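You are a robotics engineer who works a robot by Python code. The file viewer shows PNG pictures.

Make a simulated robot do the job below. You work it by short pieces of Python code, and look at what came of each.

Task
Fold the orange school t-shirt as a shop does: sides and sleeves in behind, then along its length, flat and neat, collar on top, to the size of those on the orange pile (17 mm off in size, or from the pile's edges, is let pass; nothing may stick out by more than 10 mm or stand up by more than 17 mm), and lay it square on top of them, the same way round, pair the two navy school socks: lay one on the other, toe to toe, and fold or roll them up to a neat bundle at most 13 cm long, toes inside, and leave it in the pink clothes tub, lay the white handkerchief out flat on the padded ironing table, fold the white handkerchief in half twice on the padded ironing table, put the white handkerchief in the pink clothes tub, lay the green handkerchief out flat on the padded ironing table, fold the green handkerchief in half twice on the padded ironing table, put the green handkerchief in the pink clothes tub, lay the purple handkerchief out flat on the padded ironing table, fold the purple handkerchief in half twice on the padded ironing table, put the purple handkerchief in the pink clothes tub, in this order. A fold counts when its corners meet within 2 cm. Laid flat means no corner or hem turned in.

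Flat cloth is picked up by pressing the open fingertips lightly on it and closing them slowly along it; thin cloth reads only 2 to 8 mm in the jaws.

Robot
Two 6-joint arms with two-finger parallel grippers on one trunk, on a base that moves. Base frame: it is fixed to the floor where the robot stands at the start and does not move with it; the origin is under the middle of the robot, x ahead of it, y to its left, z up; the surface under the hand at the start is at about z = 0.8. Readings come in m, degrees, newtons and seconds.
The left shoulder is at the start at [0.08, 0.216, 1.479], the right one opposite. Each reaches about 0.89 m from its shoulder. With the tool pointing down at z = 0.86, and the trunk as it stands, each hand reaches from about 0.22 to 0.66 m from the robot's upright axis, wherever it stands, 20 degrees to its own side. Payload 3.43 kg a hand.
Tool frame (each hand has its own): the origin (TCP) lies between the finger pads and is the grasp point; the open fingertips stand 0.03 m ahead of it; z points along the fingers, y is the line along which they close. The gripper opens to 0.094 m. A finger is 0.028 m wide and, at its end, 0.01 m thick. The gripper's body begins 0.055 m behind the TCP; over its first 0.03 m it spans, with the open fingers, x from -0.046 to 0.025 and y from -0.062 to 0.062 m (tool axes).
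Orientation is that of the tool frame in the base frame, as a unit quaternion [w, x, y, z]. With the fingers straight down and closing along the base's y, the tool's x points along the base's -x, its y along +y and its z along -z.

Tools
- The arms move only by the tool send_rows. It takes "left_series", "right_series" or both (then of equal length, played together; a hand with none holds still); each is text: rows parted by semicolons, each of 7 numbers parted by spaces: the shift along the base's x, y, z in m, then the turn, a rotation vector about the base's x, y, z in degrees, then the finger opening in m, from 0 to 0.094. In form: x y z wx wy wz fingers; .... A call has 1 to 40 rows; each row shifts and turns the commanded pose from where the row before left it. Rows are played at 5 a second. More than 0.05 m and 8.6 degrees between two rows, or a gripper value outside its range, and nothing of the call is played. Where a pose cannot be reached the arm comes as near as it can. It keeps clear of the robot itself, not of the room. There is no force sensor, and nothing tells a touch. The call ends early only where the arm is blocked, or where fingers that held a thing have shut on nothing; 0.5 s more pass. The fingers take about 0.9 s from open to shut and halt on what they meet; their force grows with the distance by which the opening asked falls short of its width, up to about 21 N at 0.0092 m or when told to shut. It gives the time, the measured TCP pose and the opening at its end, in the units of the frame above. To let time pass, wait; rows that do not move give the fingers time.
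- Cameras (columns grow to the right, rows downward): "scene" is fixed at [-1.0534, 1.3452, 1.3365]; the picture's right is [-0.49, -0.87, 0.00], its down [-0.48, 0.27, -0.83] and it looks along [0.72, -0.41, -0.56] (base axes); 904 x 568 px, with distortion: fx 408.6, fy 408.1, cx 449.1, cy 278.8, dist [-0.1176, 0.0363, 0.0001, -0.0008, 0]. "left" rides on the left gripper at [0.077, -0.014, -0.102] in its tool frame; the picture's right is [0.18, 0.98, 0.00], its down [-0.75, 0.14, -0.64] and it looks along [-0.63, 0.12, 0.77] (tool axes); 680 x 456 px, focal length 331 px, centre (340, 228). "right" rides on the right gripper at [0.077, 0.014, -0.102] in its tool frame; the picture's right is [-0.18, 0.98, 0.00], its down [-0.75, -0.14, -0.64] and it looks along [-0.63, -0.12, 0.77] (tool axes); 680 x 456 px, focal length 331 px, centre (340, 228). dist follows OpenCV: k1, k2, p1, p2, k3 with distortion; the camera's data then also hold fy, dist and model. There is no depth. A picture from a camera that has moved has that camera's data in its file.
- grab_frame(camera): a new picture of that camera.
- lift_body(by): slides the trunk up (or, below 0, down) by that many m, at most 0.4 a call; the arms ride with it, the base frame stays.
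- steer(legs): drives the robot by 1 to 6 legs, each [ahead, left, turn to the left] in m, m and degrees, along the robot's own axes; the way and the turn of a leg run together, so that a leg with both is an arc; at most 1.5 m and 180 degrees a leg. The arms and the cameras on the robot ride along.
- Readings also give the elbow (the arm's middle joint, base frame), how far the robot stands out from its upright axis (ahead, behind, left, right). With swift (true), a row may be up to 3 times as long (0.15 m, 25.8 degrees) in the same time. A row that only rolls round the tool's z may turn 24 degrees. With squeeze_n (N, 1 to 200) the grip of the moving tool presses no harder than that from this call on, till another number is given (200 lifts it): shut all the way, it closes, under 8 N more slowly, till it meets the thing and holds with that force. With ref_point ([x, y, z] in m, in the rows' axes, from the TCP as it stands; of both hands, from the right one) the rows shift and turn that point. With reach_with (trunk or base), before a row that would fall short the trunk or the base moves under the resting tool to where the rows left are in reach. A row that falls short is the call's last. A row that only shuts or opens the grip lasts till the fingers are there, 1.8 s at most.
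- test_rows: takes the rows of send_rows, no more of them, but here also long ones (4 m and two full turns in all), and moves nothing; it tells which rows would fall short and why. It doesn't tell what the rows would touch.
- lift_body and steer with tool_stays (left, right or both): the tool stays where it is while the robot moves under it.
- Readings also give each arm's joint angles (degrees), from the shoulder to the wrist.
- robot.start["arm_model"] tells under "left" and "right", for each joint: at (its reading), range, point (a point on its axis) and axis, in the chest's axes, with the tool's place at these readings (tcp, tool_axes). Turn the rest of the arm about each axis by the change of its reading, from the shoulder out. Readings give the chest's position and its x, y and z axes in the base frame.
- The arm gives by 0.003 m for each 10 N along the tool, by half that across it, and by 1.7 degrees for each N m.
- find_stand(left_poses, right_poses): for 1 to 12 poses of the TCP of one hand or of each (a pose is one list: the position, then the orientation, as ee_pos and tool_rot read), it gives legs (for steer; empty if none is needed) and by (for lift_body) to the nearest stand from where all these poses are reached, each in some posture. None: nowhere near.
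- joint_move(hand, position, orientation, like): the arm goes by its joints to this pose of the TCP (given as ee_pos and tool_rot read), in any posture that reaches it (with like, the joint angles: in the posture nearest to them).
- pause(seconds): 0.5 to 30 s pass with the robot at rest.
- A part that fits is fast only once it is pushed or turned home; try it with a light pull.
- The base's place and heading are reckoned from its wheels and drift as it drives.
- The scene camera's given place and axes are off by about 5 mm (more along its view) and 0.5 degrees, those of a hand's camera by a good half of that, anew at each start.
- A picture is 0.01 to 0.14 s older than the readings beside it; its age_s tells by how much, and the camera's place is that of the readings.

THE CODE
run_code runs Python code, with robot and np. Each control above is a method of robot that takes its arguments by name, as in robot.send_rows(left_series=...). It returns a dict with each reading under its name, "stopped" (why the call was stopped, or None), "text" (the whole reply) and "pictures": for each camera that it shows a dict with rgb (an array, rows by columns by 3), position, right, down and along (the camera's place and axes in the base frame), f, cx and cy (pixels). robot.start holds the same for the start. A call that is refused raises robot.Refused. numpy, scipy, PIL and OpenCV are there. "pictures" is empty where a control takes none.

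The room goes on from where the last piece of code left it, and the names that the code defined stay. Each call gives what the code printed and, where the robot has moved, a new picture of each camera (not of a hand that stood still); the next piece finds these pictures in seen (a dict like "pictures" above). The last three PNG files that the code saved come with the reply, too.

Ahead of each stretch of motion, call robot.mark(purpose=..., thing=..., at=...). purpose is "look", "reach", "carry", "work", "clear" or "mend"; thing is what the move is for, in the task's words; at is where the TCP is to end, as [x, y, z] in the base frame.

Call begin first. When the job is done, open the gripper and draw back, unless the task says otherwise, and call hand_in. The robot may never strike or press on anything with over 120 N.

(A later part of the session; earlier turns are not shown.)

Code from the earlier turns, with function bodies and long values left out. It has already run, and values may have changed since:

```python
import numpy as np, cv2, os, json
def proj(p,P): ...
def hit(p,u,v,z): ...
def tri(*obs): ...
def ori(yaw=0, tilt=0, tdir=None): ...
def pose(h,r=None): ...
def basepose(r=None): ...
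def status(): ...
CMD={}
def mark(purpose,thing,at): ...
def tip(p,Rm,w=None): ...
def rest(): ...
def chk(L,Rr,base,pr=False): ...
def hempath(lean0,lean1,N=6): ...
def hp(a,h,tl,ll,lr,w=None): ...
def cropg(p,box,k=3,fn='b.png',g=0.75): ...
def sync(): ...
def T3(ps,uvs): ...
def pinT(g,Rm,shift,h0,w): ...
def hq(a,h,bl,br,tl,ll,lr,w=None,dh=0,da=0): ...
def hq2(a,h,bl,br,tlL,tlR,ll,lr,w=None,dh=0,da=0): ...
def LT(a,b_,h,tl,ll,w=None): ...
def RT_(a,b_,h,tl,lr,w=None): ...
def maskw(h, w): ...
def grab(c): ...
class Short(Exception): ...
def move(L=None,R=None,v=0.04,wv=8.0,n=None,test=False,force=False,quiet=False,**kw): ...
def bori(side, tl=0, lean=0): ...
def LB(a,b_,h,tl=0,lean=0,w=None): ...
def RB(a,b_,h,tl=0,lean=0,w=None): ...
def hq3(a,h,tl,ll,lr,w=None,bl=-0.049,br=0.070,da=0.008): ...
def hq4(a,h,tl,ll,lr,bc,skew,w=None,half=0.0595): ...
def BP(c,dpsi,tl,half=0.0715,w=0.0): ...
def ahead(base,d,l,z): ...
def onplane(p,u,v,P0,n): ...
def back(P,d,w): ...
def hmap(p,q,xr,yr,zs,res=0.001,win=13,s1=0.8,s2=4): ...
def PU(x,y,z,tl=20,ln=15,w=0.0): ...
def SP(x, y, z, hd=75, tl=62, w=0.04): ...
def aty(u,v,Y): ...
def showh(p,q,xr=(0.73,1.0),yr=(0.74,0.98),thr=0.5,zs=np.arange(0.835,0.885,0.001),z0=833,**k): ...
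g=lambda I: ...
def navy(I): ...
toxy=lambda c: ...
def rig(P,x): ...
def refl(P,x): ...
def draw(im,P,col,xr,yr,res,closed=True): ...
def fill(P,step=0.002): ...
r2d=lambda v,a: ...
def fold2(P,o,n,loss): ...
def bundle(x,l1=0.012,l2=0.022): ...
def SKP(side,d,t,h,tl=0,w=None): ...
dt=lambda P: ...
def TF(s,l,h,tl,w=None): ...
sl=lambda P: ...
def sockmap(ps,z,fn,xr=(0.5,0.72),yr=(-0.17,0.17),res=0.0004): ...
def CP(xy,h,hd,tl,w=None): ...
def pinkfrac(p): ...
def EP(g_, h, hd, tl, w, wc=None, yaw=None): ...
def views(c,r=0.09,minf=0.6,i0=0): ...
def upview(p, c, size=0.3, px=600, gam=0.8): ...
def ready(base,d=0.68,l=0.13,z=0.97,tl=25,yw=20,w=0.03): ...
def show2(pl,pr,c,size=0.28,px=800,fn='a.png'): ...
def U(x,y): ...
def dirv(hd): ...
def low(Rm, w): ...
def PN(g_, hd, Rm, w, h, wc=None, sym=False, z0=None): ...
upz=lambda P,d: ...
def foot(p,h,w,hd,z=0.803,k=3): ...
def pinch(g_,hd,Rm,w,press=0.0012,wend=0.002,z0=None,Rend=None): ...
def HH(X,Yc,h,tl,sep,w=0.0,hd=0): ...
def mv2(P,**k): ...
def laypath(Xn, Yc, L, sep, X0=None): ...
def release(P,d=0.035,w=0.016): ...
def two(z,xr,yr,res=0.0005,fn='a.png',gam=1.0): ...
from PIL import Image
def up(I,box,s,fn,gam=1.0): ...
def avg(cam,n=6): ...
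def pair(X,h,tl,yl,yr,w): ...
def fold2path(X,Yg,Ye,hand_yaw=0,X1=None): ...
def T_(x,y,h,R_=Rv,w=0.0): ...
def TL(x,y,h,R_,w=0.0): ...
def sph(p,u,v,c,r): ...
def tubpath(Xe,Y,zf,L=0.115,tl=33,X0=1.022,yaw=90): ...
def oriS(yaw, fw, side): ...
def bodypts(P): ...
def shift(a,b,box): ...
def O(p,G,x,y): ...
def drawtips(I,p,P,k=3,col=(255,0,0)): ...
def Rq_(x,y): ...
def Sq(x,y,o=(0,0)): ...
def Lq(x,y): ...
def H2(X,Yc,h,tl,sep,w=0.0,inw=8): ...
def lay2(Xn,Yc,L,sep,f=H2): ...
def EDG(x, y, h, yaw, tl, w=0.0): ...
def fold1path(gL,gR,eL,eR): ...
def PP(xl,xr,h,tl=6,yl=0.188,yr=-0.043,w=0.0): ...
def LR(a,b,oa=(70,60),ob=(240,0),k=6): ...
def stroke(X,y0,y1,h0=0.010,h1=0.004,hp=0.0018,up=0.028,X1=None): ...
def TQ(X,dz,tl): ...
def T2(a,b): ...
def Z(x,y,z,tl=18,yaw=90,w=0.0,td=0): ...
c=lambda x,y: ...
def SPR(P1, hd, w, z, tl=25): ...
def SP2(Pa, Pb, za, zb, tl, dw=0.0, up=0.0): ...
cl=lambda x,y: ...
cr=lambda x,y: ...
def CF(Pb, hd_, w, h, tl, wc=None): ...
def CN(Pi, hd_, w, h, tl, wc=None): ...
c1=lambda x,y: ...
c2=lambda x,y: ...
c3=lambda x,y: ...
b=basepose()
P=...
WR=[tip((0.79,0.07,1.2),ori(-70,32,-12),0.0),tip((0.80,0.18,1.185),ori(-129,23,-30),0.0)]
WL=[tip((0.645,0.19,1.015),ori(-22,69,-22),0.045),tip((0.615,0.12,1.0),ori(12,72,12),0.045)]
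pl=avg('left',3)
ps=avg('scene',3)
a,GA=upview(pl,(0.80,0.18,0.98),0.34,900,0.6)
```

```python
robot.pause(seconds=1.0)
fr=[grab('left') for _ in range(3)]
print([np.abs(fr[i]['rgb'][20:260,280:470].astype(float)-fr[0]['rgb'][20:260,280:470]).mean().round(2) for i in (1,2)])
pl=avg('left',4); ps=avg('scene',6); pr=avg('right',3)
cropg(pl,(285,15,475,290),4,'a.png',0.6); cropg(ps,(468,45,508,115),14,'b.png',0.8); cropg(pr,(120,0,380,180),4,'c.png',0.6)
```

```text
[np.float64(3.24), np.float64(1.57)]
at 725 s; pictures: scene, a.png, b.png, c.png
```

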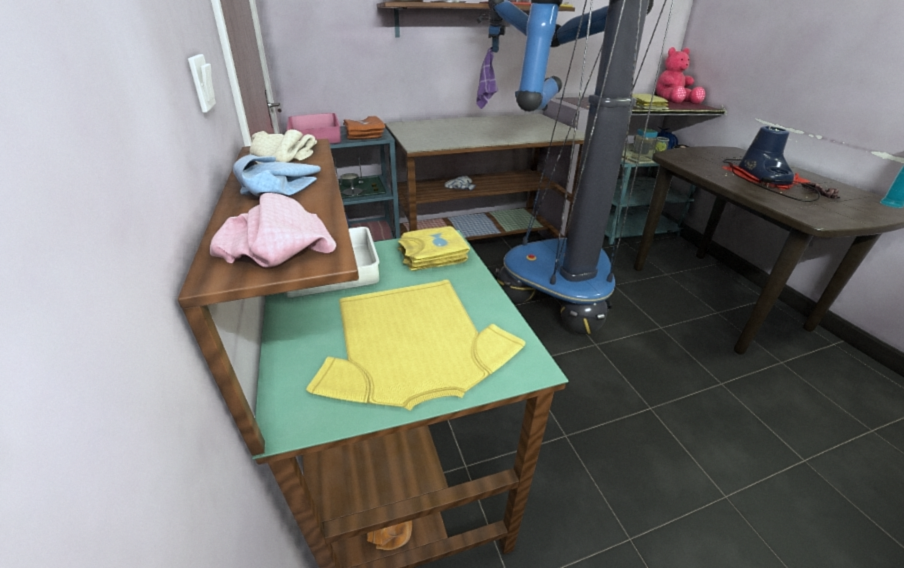

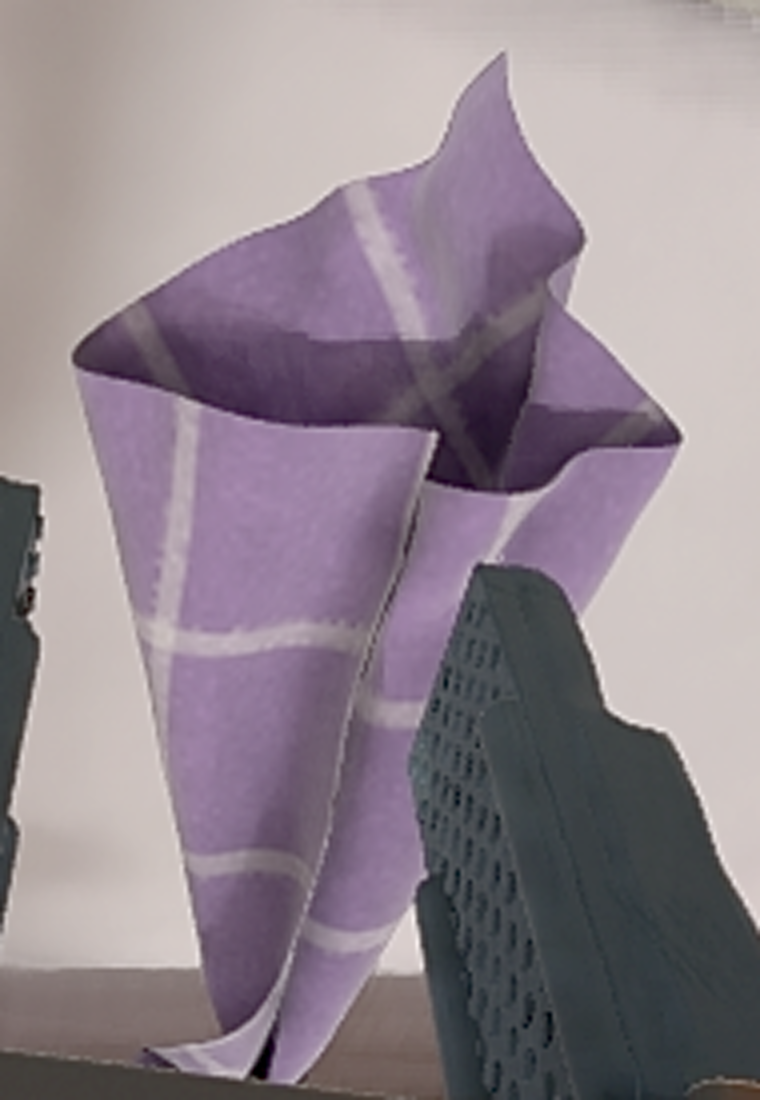

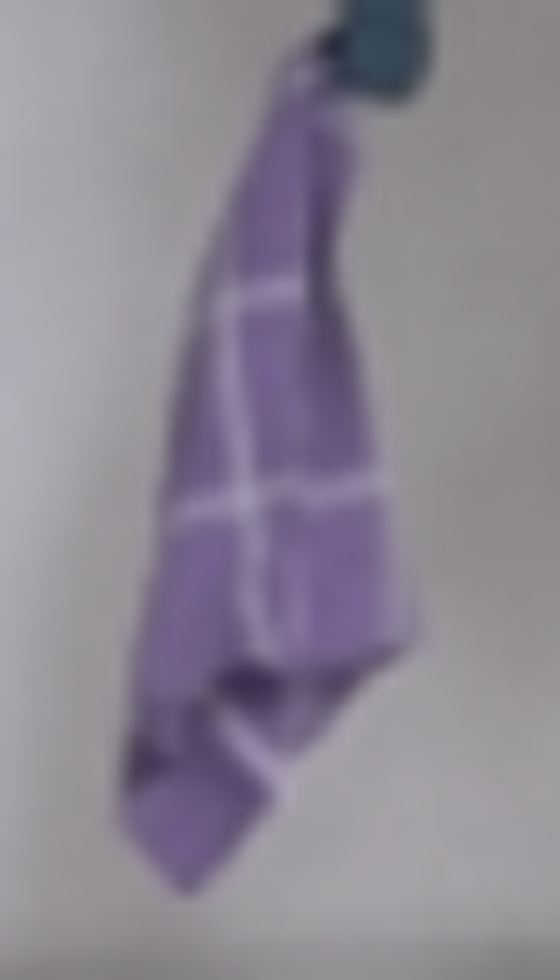

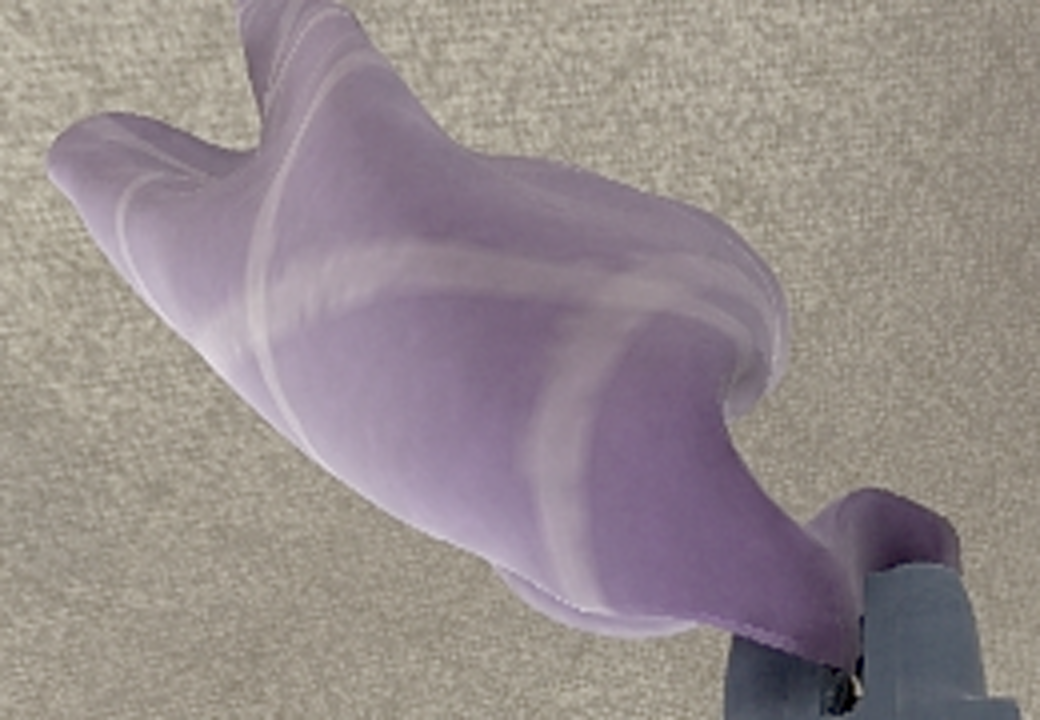

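```python
pl0=pl; b=basepose()
P=tip((0.69,0.115,0.99),ori(48,78,48),0.04)
print(chk([P],[CMD['right']],b,True), chk([tip((0.79,0.22,0.995),ori(58,80,58),0.04)],[CMD['right']],b,True))
r=move(L=[P])
pl=avg('left',3)
a,GA=upview(pl0,(0.80,0.20,0.99),0.22,700,0.6); bb,GB=upview(pl,(0.80,0.20,0.99),0.22,700,0.6); Image.fromarray(np.hstack([a,bb])).save('a.png')
```

```text
[-46.   9.   0.  84. -78. -95.  88.] [ -42.   62.    0.   59.  -23. -111.  160.] (0, 0, 135)
[-27.  19.   0.  70. -80. -85.  90.] [ -42.   62.    0.   59.  -23. -111.  160.] (0, 0, 129)
[(0, 0, 135)] [(0, 0, 129)]
left tip [0.6897 0.1155 0.9921] err mm [-0.1  0.4  2.2] deg 0.5 w 0.0394 t 726.5
at 727 s; pictures: scene, left, a.png
```

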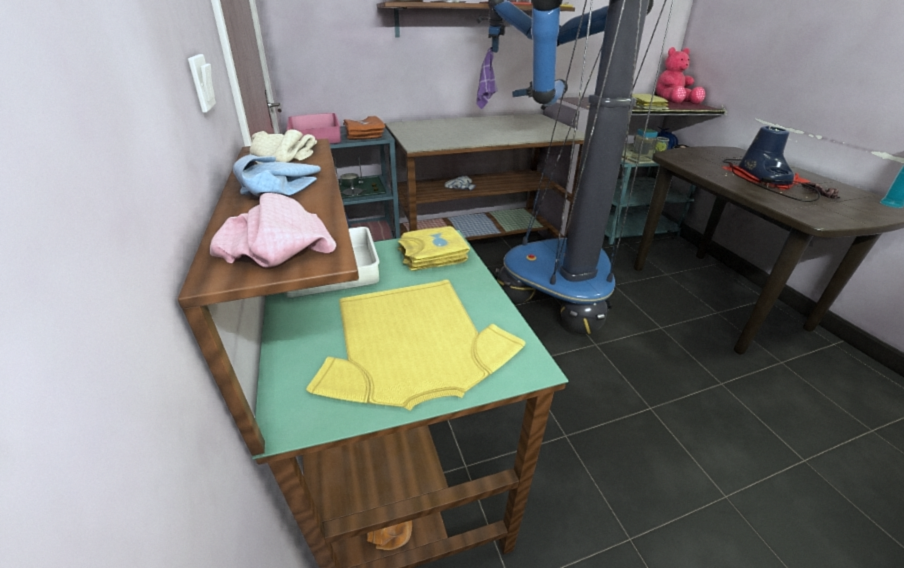

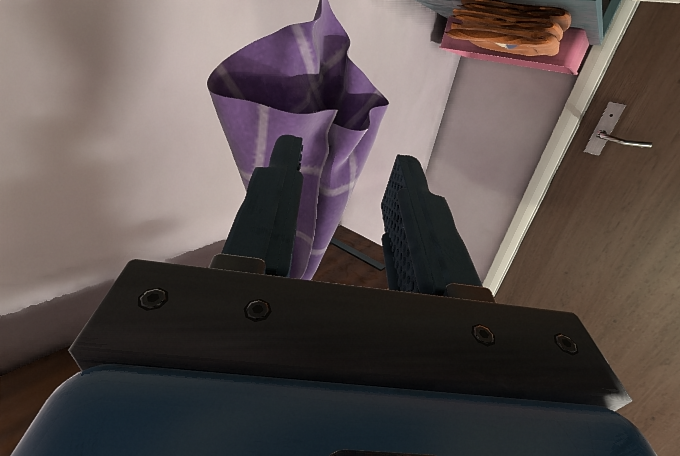

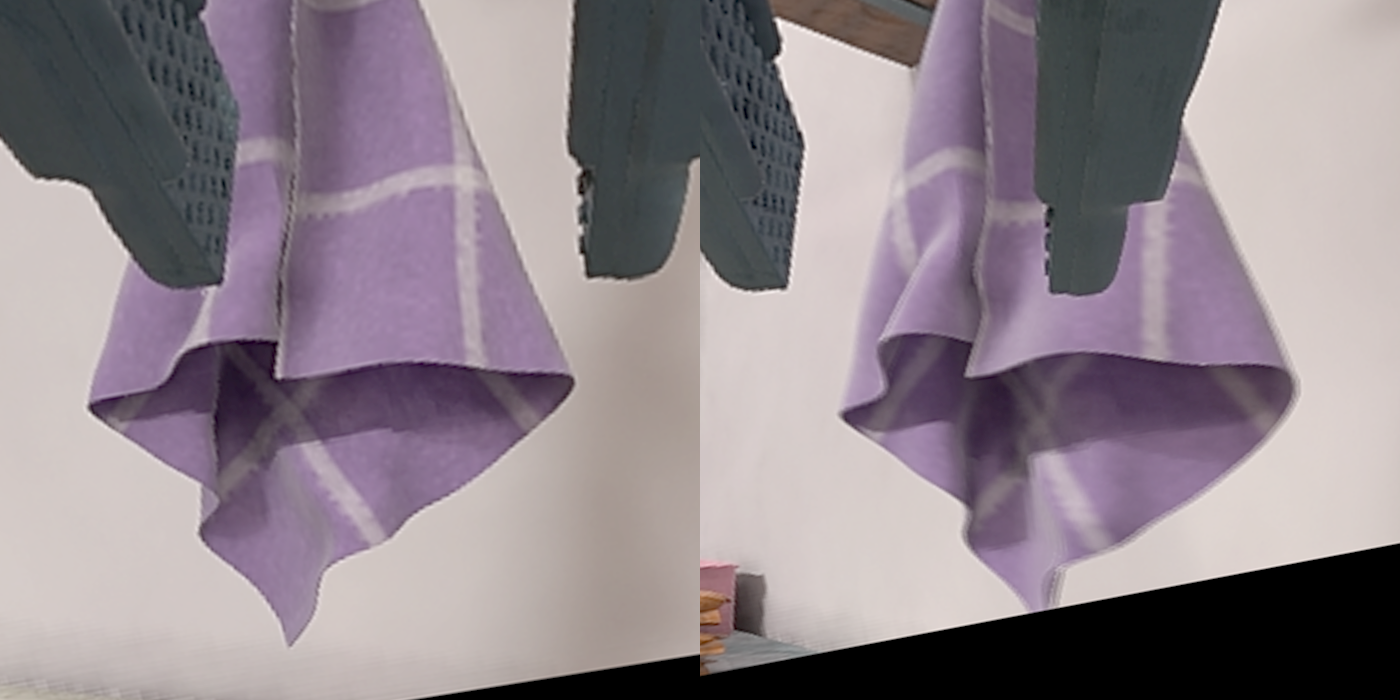

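```python
def T2(a,b): 
    X,e=tri(O(pl0,GA,*a),O(pl,GB,b[0]-700,b[1])); return X.round(4),e
for nm,a,b_ in [('D',(277,378),(968,377)),('D stripe side',(297,208),(988,212)),('D stripe low',(475,364),(1155,357)),('B stripe low',(203,342),(885,340))]: print(nm,T2(a,b_))
b=basepose()
WR=[tip((0.79,0.14,1.19),ori(-55,31,-15),0.0),tip((0.775,0.09,1.19),ori(22,36,-5),0.0),tip((0.755,0.035,1.19),ori(99,40,0),0.0),tip((0.735,-0.02,1.19),ori(176,43,0),0.0)]
WL=[tip((0.625,0.11,1.0),ori(18,75,18),0.04),tip((0.61,0.16,1.0),ori(-15,72,-15),0.04),tip((0.635,0.19,1.0),ori(-48,72,-48),0.04),tip((0.69,0.19,0.995),ori(-80,74,-80),0.04)]
print(chk(WL,WR,b,True))
print(chk([tip((0.73,0.03,0.975),ori(-88,80,-88),0.04)],WR[-1:],b,True))
move(L=WL,R=WR,wv=13,test=True)
```

```text
D (array([0.78  , 0.2158, 0.9807]), [array([-0.1,  0.2]), array([ 0.1, -0.3])])
D stripe side (array([0.7827, 0.2104, 1.0331]), [array([-0.2,  0.4]), array([ 0.2, -0.5])])
D stripe low (array([0.8043, 0.1608, 0.9843]), [array([ 0.3, -0.7]), array([-0.2,  0.9])])
B stripe low (array([0.7579, 0.229 , 0.991 ]), [array([-0.3,  0.6]), array([ 0.3, -0.7])])
[-51. -16.   0. 114. -71. -73.  76.] [ -41.   50.    0.   83.  -27. -112.   80.] (0, 0, 63)
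[ -9. -34.   0. 128.  14. -23. -15.] [ -37.   40.    0.  102.  -25. -111.   -1.] (0, 0, 129)
[ 26. -15.   0. 116.  69. -78. -74.] [ -32.   32.    0.  116.  -22. -111.  -81.] (0, 0, 231)
[  23.   13.    0.   83.   75. -104.  -88.] [ -28.   25.    0.  127.  -20. -112. -163.] (0, 0, 263)
[(0, 0, 63), (0, 0, 129), (0, 0, 231), (0, 0, 263)]
[  3.  20.   0.  64.  80. -89. -95.] [ -28.   25.    0.  127.  -20. -112. -163.] (0, 0, 191)
[(0, 0, 191)]
24 rows [6, 6, 6, 6] every row is in reach
at 728 s; pictures: scene
```

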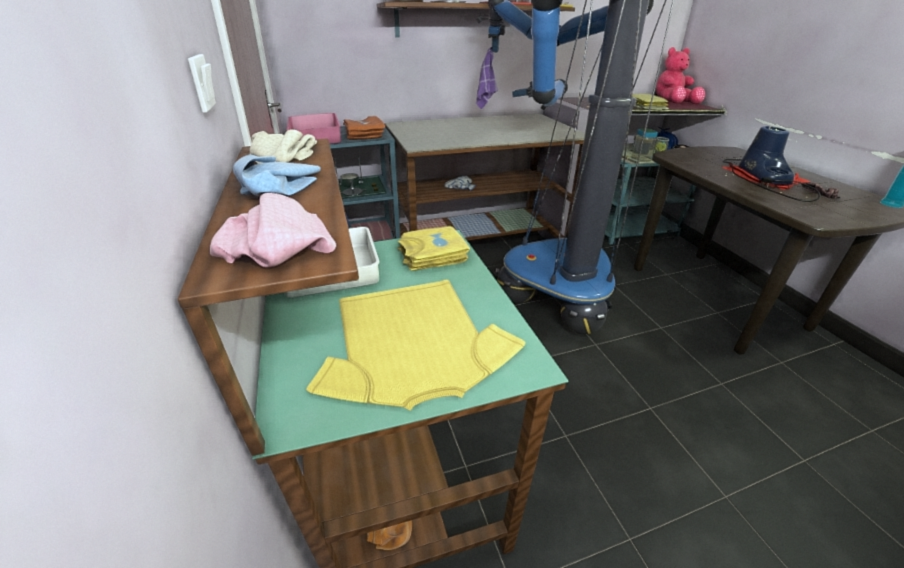

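```python
r=move(L=WL,R=WR,wv=12,swift=True)
robot.pause(seconds=1.0)
pl=avg('left',2); ps=avg('scene',2); pr=grab('right')
a,GA=upview(pl,(0.76,-0.02,0.99),0.30,900,0.6); Image.fromarray(a).save('a.png')
```

```text
left tip [0.69   0.1901 0.9954] err mm [-0.1  0.1  0.5] deg 0.4 w 0.0394 t 735.2
right tip [ 0.7349 -0.0199  1.1912] err mm [-0.3  0.   1.1] deg 0.5 w 0.0022 t 735.2
at 737 s; pictures: scene, right, left, a.png
```

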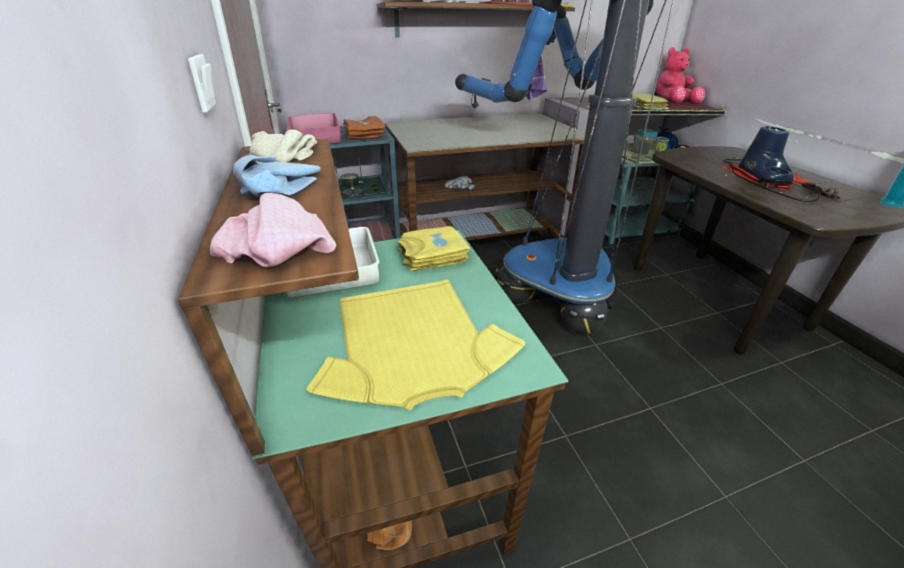

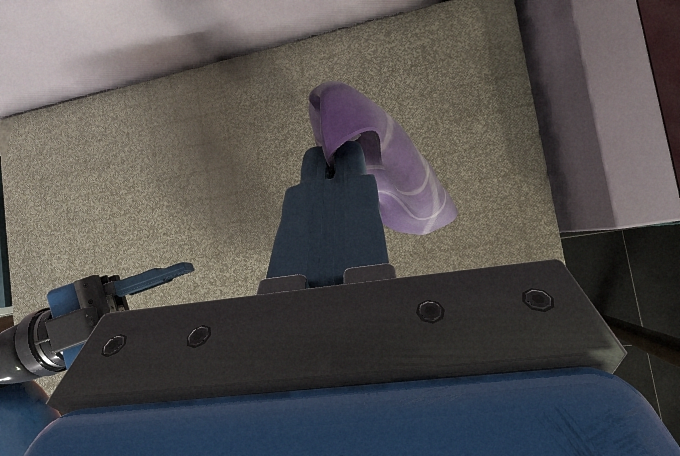

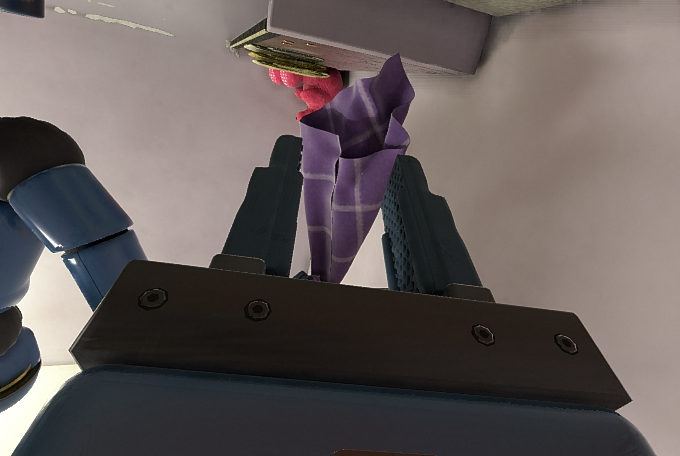

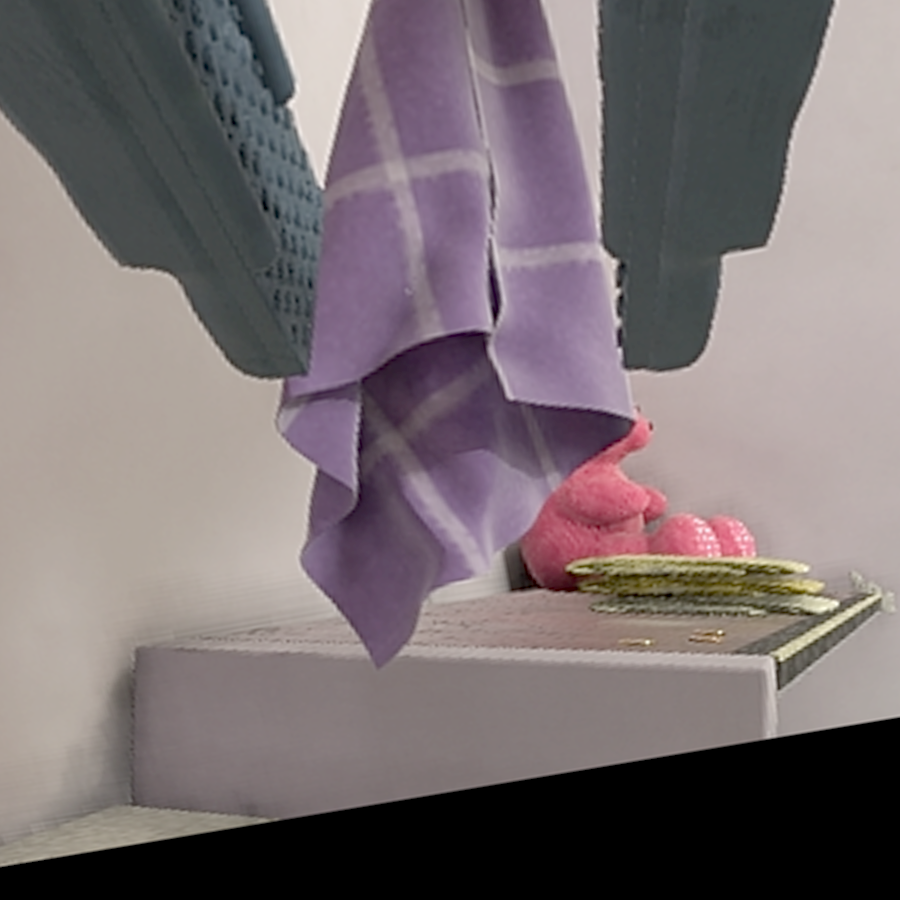

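```python
pl0=avg('left',3)
P=tip((0.745,0.075,1.0),ori(-95,78,-95),0.04)
print(chk([P],[CMD['right']],b,True))
r=move(L=[P])
pl=avg('left',3)
a,GA=upview(pl0,(0.745,-0.03,1.01),0.18,700,0.6); bb,GB=upview(pl,(0.745,-0.03,1.01),0.18,700,0.6); Image.fromarray(np.hstack([a,bb])).save('a.png')
```

```text
[   7.   28.    0.   57.   77. -101.  -97.] [ -28.   25.    0.  127.  -20. -112. -163.] (0, 0, 186)
[(0, 0, 186)]
left tip [0.745  0.0742 0.9998] err mm [-0.  -0.8 -0. ] deg 0.4 w 0.0394 t 737.9
at 738 s; pictures: scene, left, a.png
```

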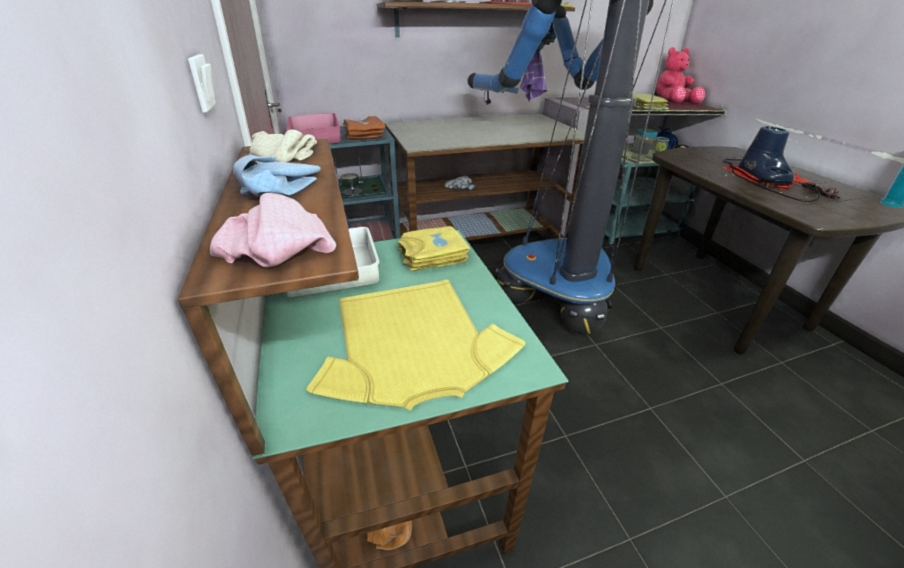

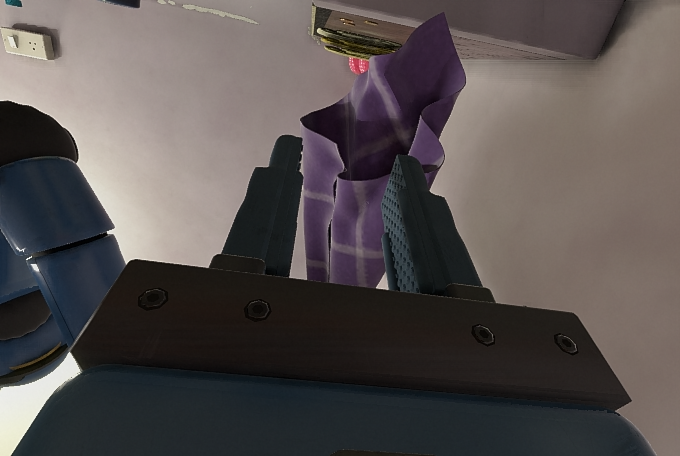

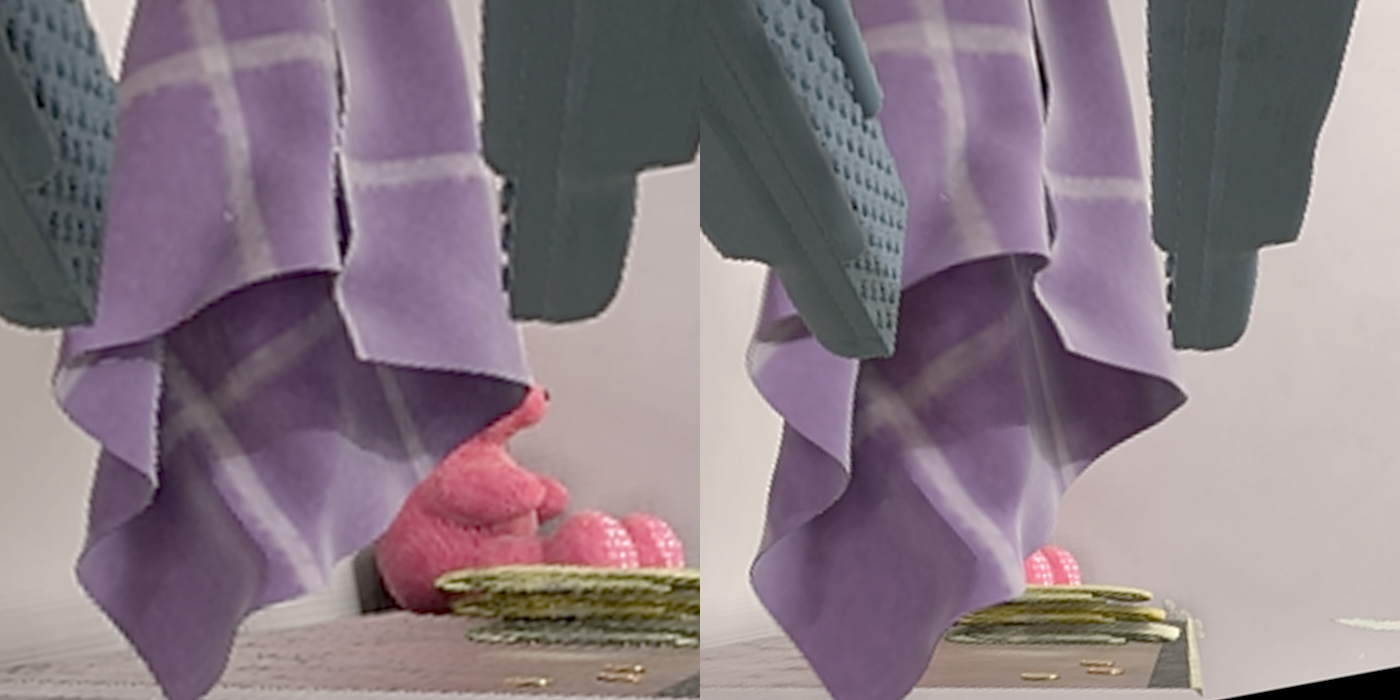

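```python
for nm,a,b_ in [('D',(358,358),(1066,349)),('D hem bend',(336,290),(1034,285)),('D stripe side',(345,174),(1048,185)),('wing',(533,387),(1187,398)),('B edge',(338,271),(1048,259)),('B stripe low',(258,276),(982,254)),('B stripe side',(332,47),(1030,40)),('B cross',(215,60),(935,35))]: print(nm,T2(a,b_))
print(pl['position'],pl0['position'])
```

```text
D (array([ 0.7406, -0.0204,  1.0071]), [array([0.1, 0.7]), array([-0.2, -1.1])])
D hem bend (array([ 0.7487, -0.0289,  1.0262]), [array([0.2, 0.7]), array([-0.3, -1. ])])
D stripe side (array([ 0.7457, -0.0295,  1.0557]), [array([-0.2, -0.6]), array([0.2, 0.8])])
wing (array([ 0.7038, -0.0743,  1.0046]), [array([0.1, 0.6]), array([-0.1, -0.9])])
B edge (array([ 0.7448, -0.0161,  1.0288]), [array([0.3, 0.9]), array([-0.4, -1.4])])
B stripe low (array([0.7601, 0.0009, 1.0248]), [array([0.2, 0.6]), array([-0.3, -1. ])])
B stripe side (array([ 0.7485, -0.0189,  1.0894]), [array([1.2, 1.8]), array([-1.4, -2.7])])
B cross (array([0.7718, 0.0023, 1.0797]), [array([0.6, 0.8]), array([-0.7, -1.3])])
[0.7437 0.2197 0.9518] [0.6502 0.3329 0.9574]
at 738 s; pictures: none, as the robot has not moved
```

```python
Rg=ori(-108,84,-108); tg=np.array([0.7335,-0.044,1.0105])
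W=[tip(tg-0.055*Rg[:,2],Rg,0.036),tip(tg,Rg,0.036)]
print(chk(W,[CMD['right']]*2,b,True))
mark('reach','purple handkerchief',tg-0.03*Rg[:,2])
r=move(L=W,v=0.02,n=[3,4])
pl=grab('left'); cropg(pl,(230,70,470,250),4.5,'a.png',0.55)
```

```text
[  -1.   47.    0.   22.   78. -103. -113.] [ -28.   25.    0.  127.  -20. -112. -163.] (0, 0, 150)
[  -6.   41.    0.   33.   81.  -99. -108.] [ -28.   25.    0.  127.  -20. -112. -163.] (0, 0, 130)
[(0, 0, 150), (0, 0, 130)]
left tip [ 0.733  -0.0444  1.0105] err mm [-0.6 -0.4  0.3] deg 0.5 w 0.0365 t 740.2
at 740 s; pictures: scene, left, a.png
```

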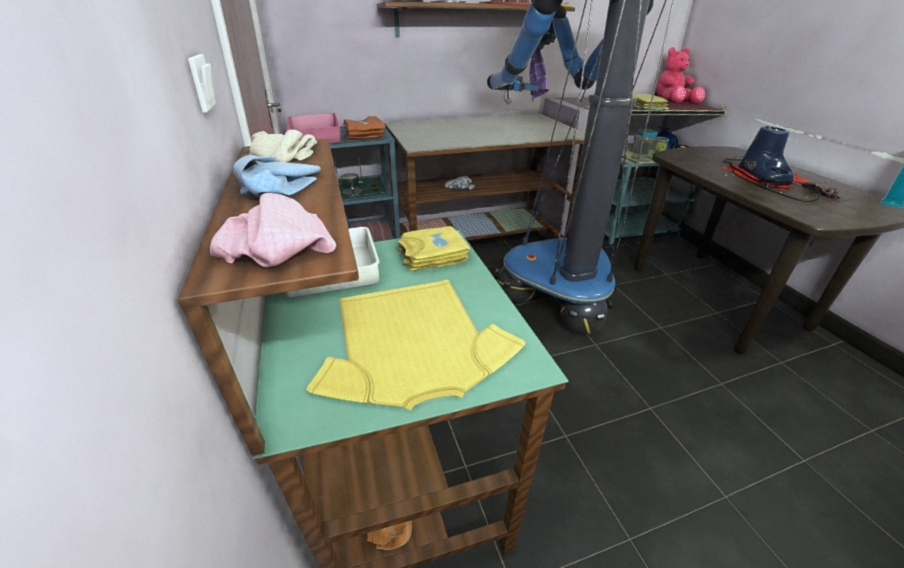

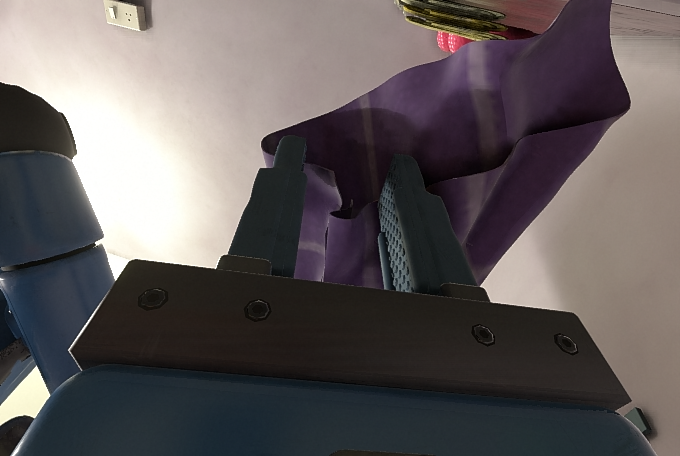

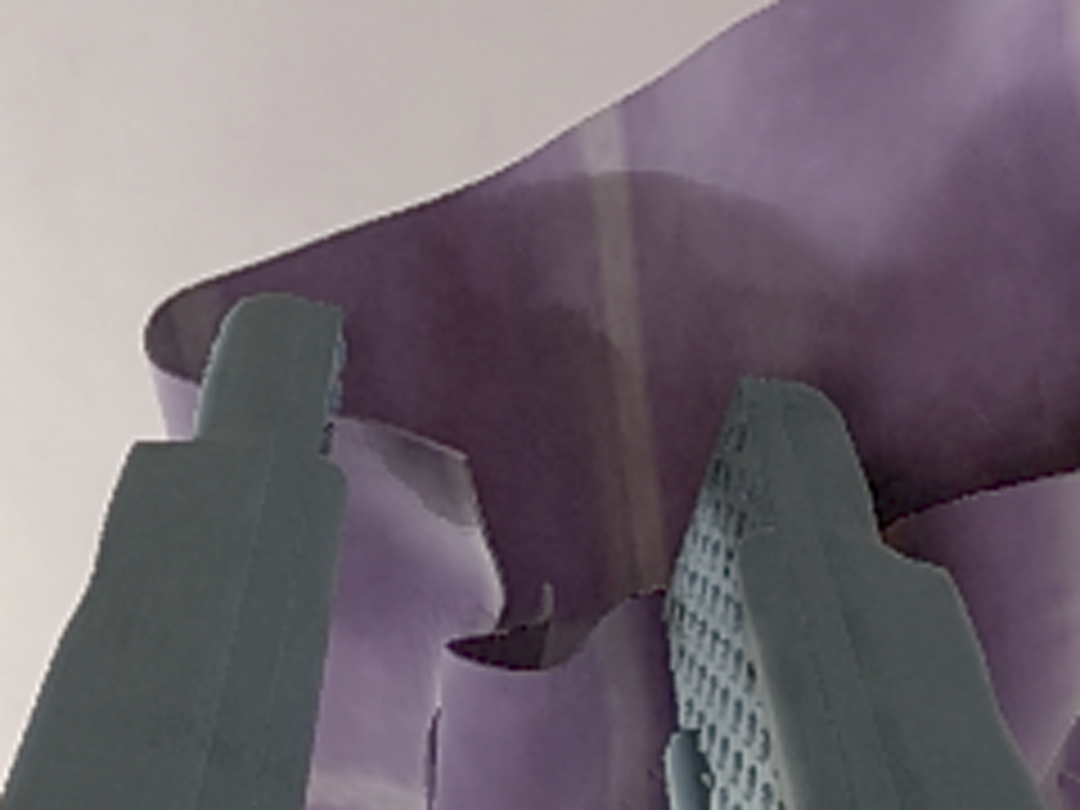

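```python
p,Rm,w=pose('left'); t=p+0.03*Rm[:,2]
for nm,(x,y),z in [('D',(467,458),1.007),('D',(467,458),1.011),('hem bend',(502,610),1.026),('low hem',(345,418),1.007),('B edge',(445,648),1.029),('B hem',(545,668),1.027),('B tip',(548,585),1.03)]:
    X=hit(pl,230+x/4.5-0.4,70+y/4.5-0.4,z); print(nm,X.round(4),(Rm.T@(X-t)*1000).round(1))
```

```text
D [ 0.7313 -0.0395  1.007 ] [ 4.  -3.1 -3.7]
D [ 0.7292 -0.0484  1.011 ] [-1.  -2.4  4.9]
hem bend [ 0.7366 -0.0464  1.026 ] [-15.4   4.1  -0.9]
low hem [ 0.7181 -0.0404  1.007 ] [  3.4 -15.5   1.2]
B edge [ 0.7326 -0.0402  1.029 ] [-17.9  -1.6  -5.9]
B hem [ 0.7437 -0.0392  1.027 ] [-15.4   8.6 -10. ]
B tip [ 0.7383 -0.0625  1.03  ] [-21.   10.7  13.4]
at 740 s; pictures: none, as the robot has not moved
```

```python
tg2=tg+[-0.003,-0.003,-0.005]
r=move(L=[tip(tg2,Rg,0.028)],n=[3])
pl=grab('left'); cropg(pl,(230,70,470,250),4.5,'a.png',0.55)
```

```text
left tip [ 0.7307 -0.0469  1.0054] err mm [0.1 0.1 0.1] deg 0.3 w 0.0264 t 743.1
at 743 s; pictures: scene, left, a.png
```

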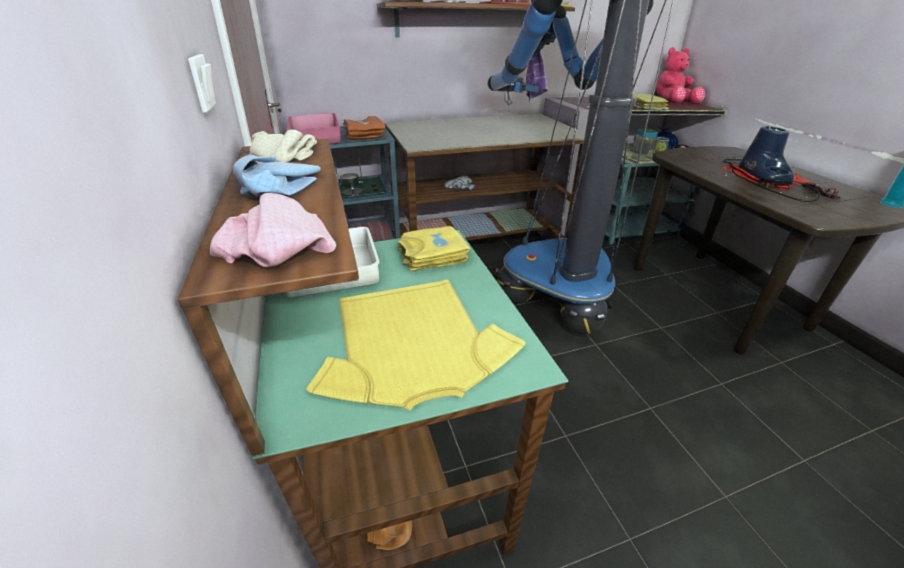

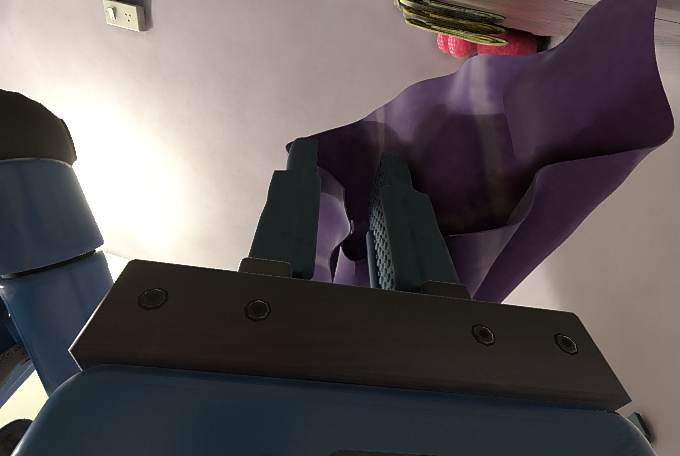

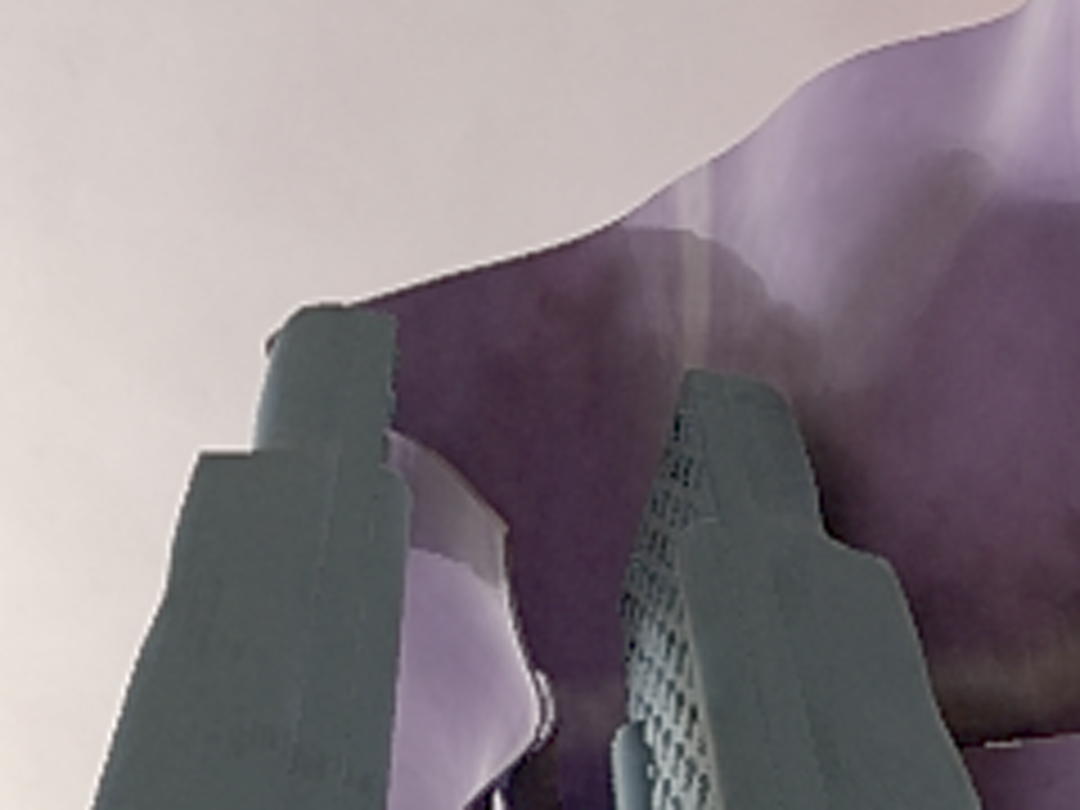

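```python
p,Rm,w=pose('left'); t=p+0.03*Rm[:,2]
X=hit(pl,230+507/4.5-0.4,70+527/4.5-0.4,1.007); print(X.round(4),(Rm.T@(X-t)*1000).round(1))
tg3=tg2+0.007*Rg[:,2]+[0,0,0.005]
r=move(L=[tip(tg3,Rg,0.022),tip(tg3,Rg,0.0),(None,None,0.0)],n=[2,3,1])
pl=grab('left'); cropg(pl,(230,70,470,250),4.5,'a.png',0.55)
```

```text
[ 0.7347 -0.0412  1.007 ] [-0.8  2.  -6.9]
left tip [ 0.729  -0.0534  1.0095] err mm [ 0.6  0.2 -0. ] deg 0.4 w 0.0051 t 745.9
at 746 s; pictures: scene, left, a.png
```

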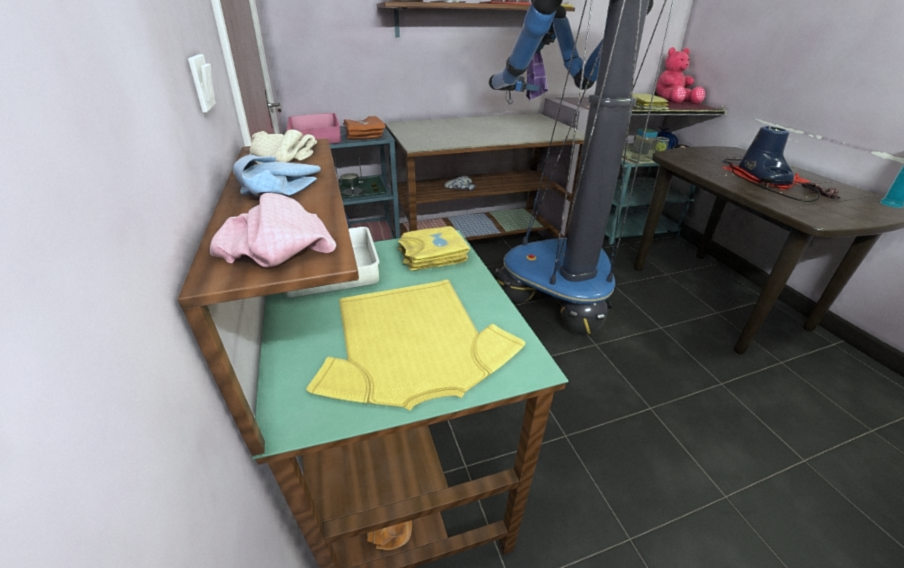

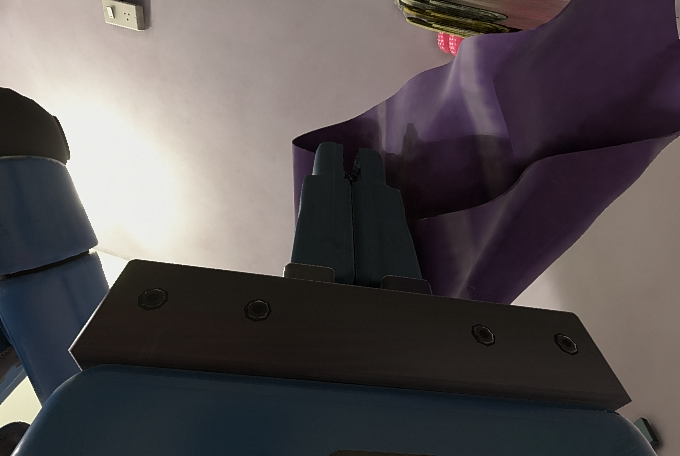

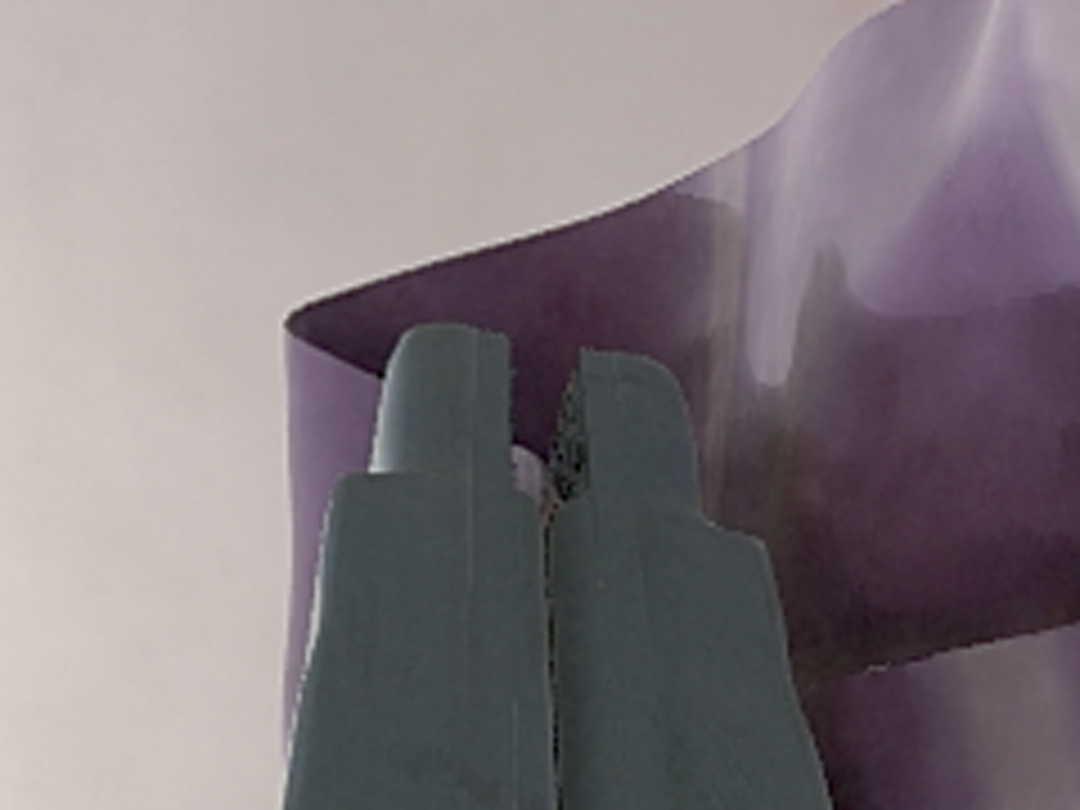

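```python
import inspect
print(status())
```

```text
left [ 0.7382 -0.0251  1.0129] z-axis [-0.305 -0.946 -0.112] yaw -107.9 w 0.0051 q [-7.3, 39.2, 0.0, 36.1, 81.1, -98.3, -105.9]
right [ 0.7145 -0.02    1.2129] z-axis [ 0.687  0.004 -0.727] yaw 177.1 w 0.0022 q [-27.6, 25.2, 0.0, 127.5, -19.7, -111.4, -162.6]
base [ 0.1691  0.0259 -0.2     1.4091] t 745.9 stopped None
None
at 746 s; pictures: none, as the robot has not moved
```

```python
pl=grab('left'); pr=grab('right'); ps=grab('scene')
Image.fromarray(np.hstack([pl['rgb'],pr['rgb']])).save('a.png')
c=np.array([0.73,-0.04,1.08]); u=proj(ps,c); print(u)
u=np.array(u).ravel().astype(int)
cropg(ps,(u[0]-70,u[1]-70,u[0]+70,u[1]+70),6,'b.png')
cropg(pl,(230,150,470,350),4,'c.png')
```

```text
[541.442  74.672]
at 750 s; pictures: a.png, b.png, c.png
```

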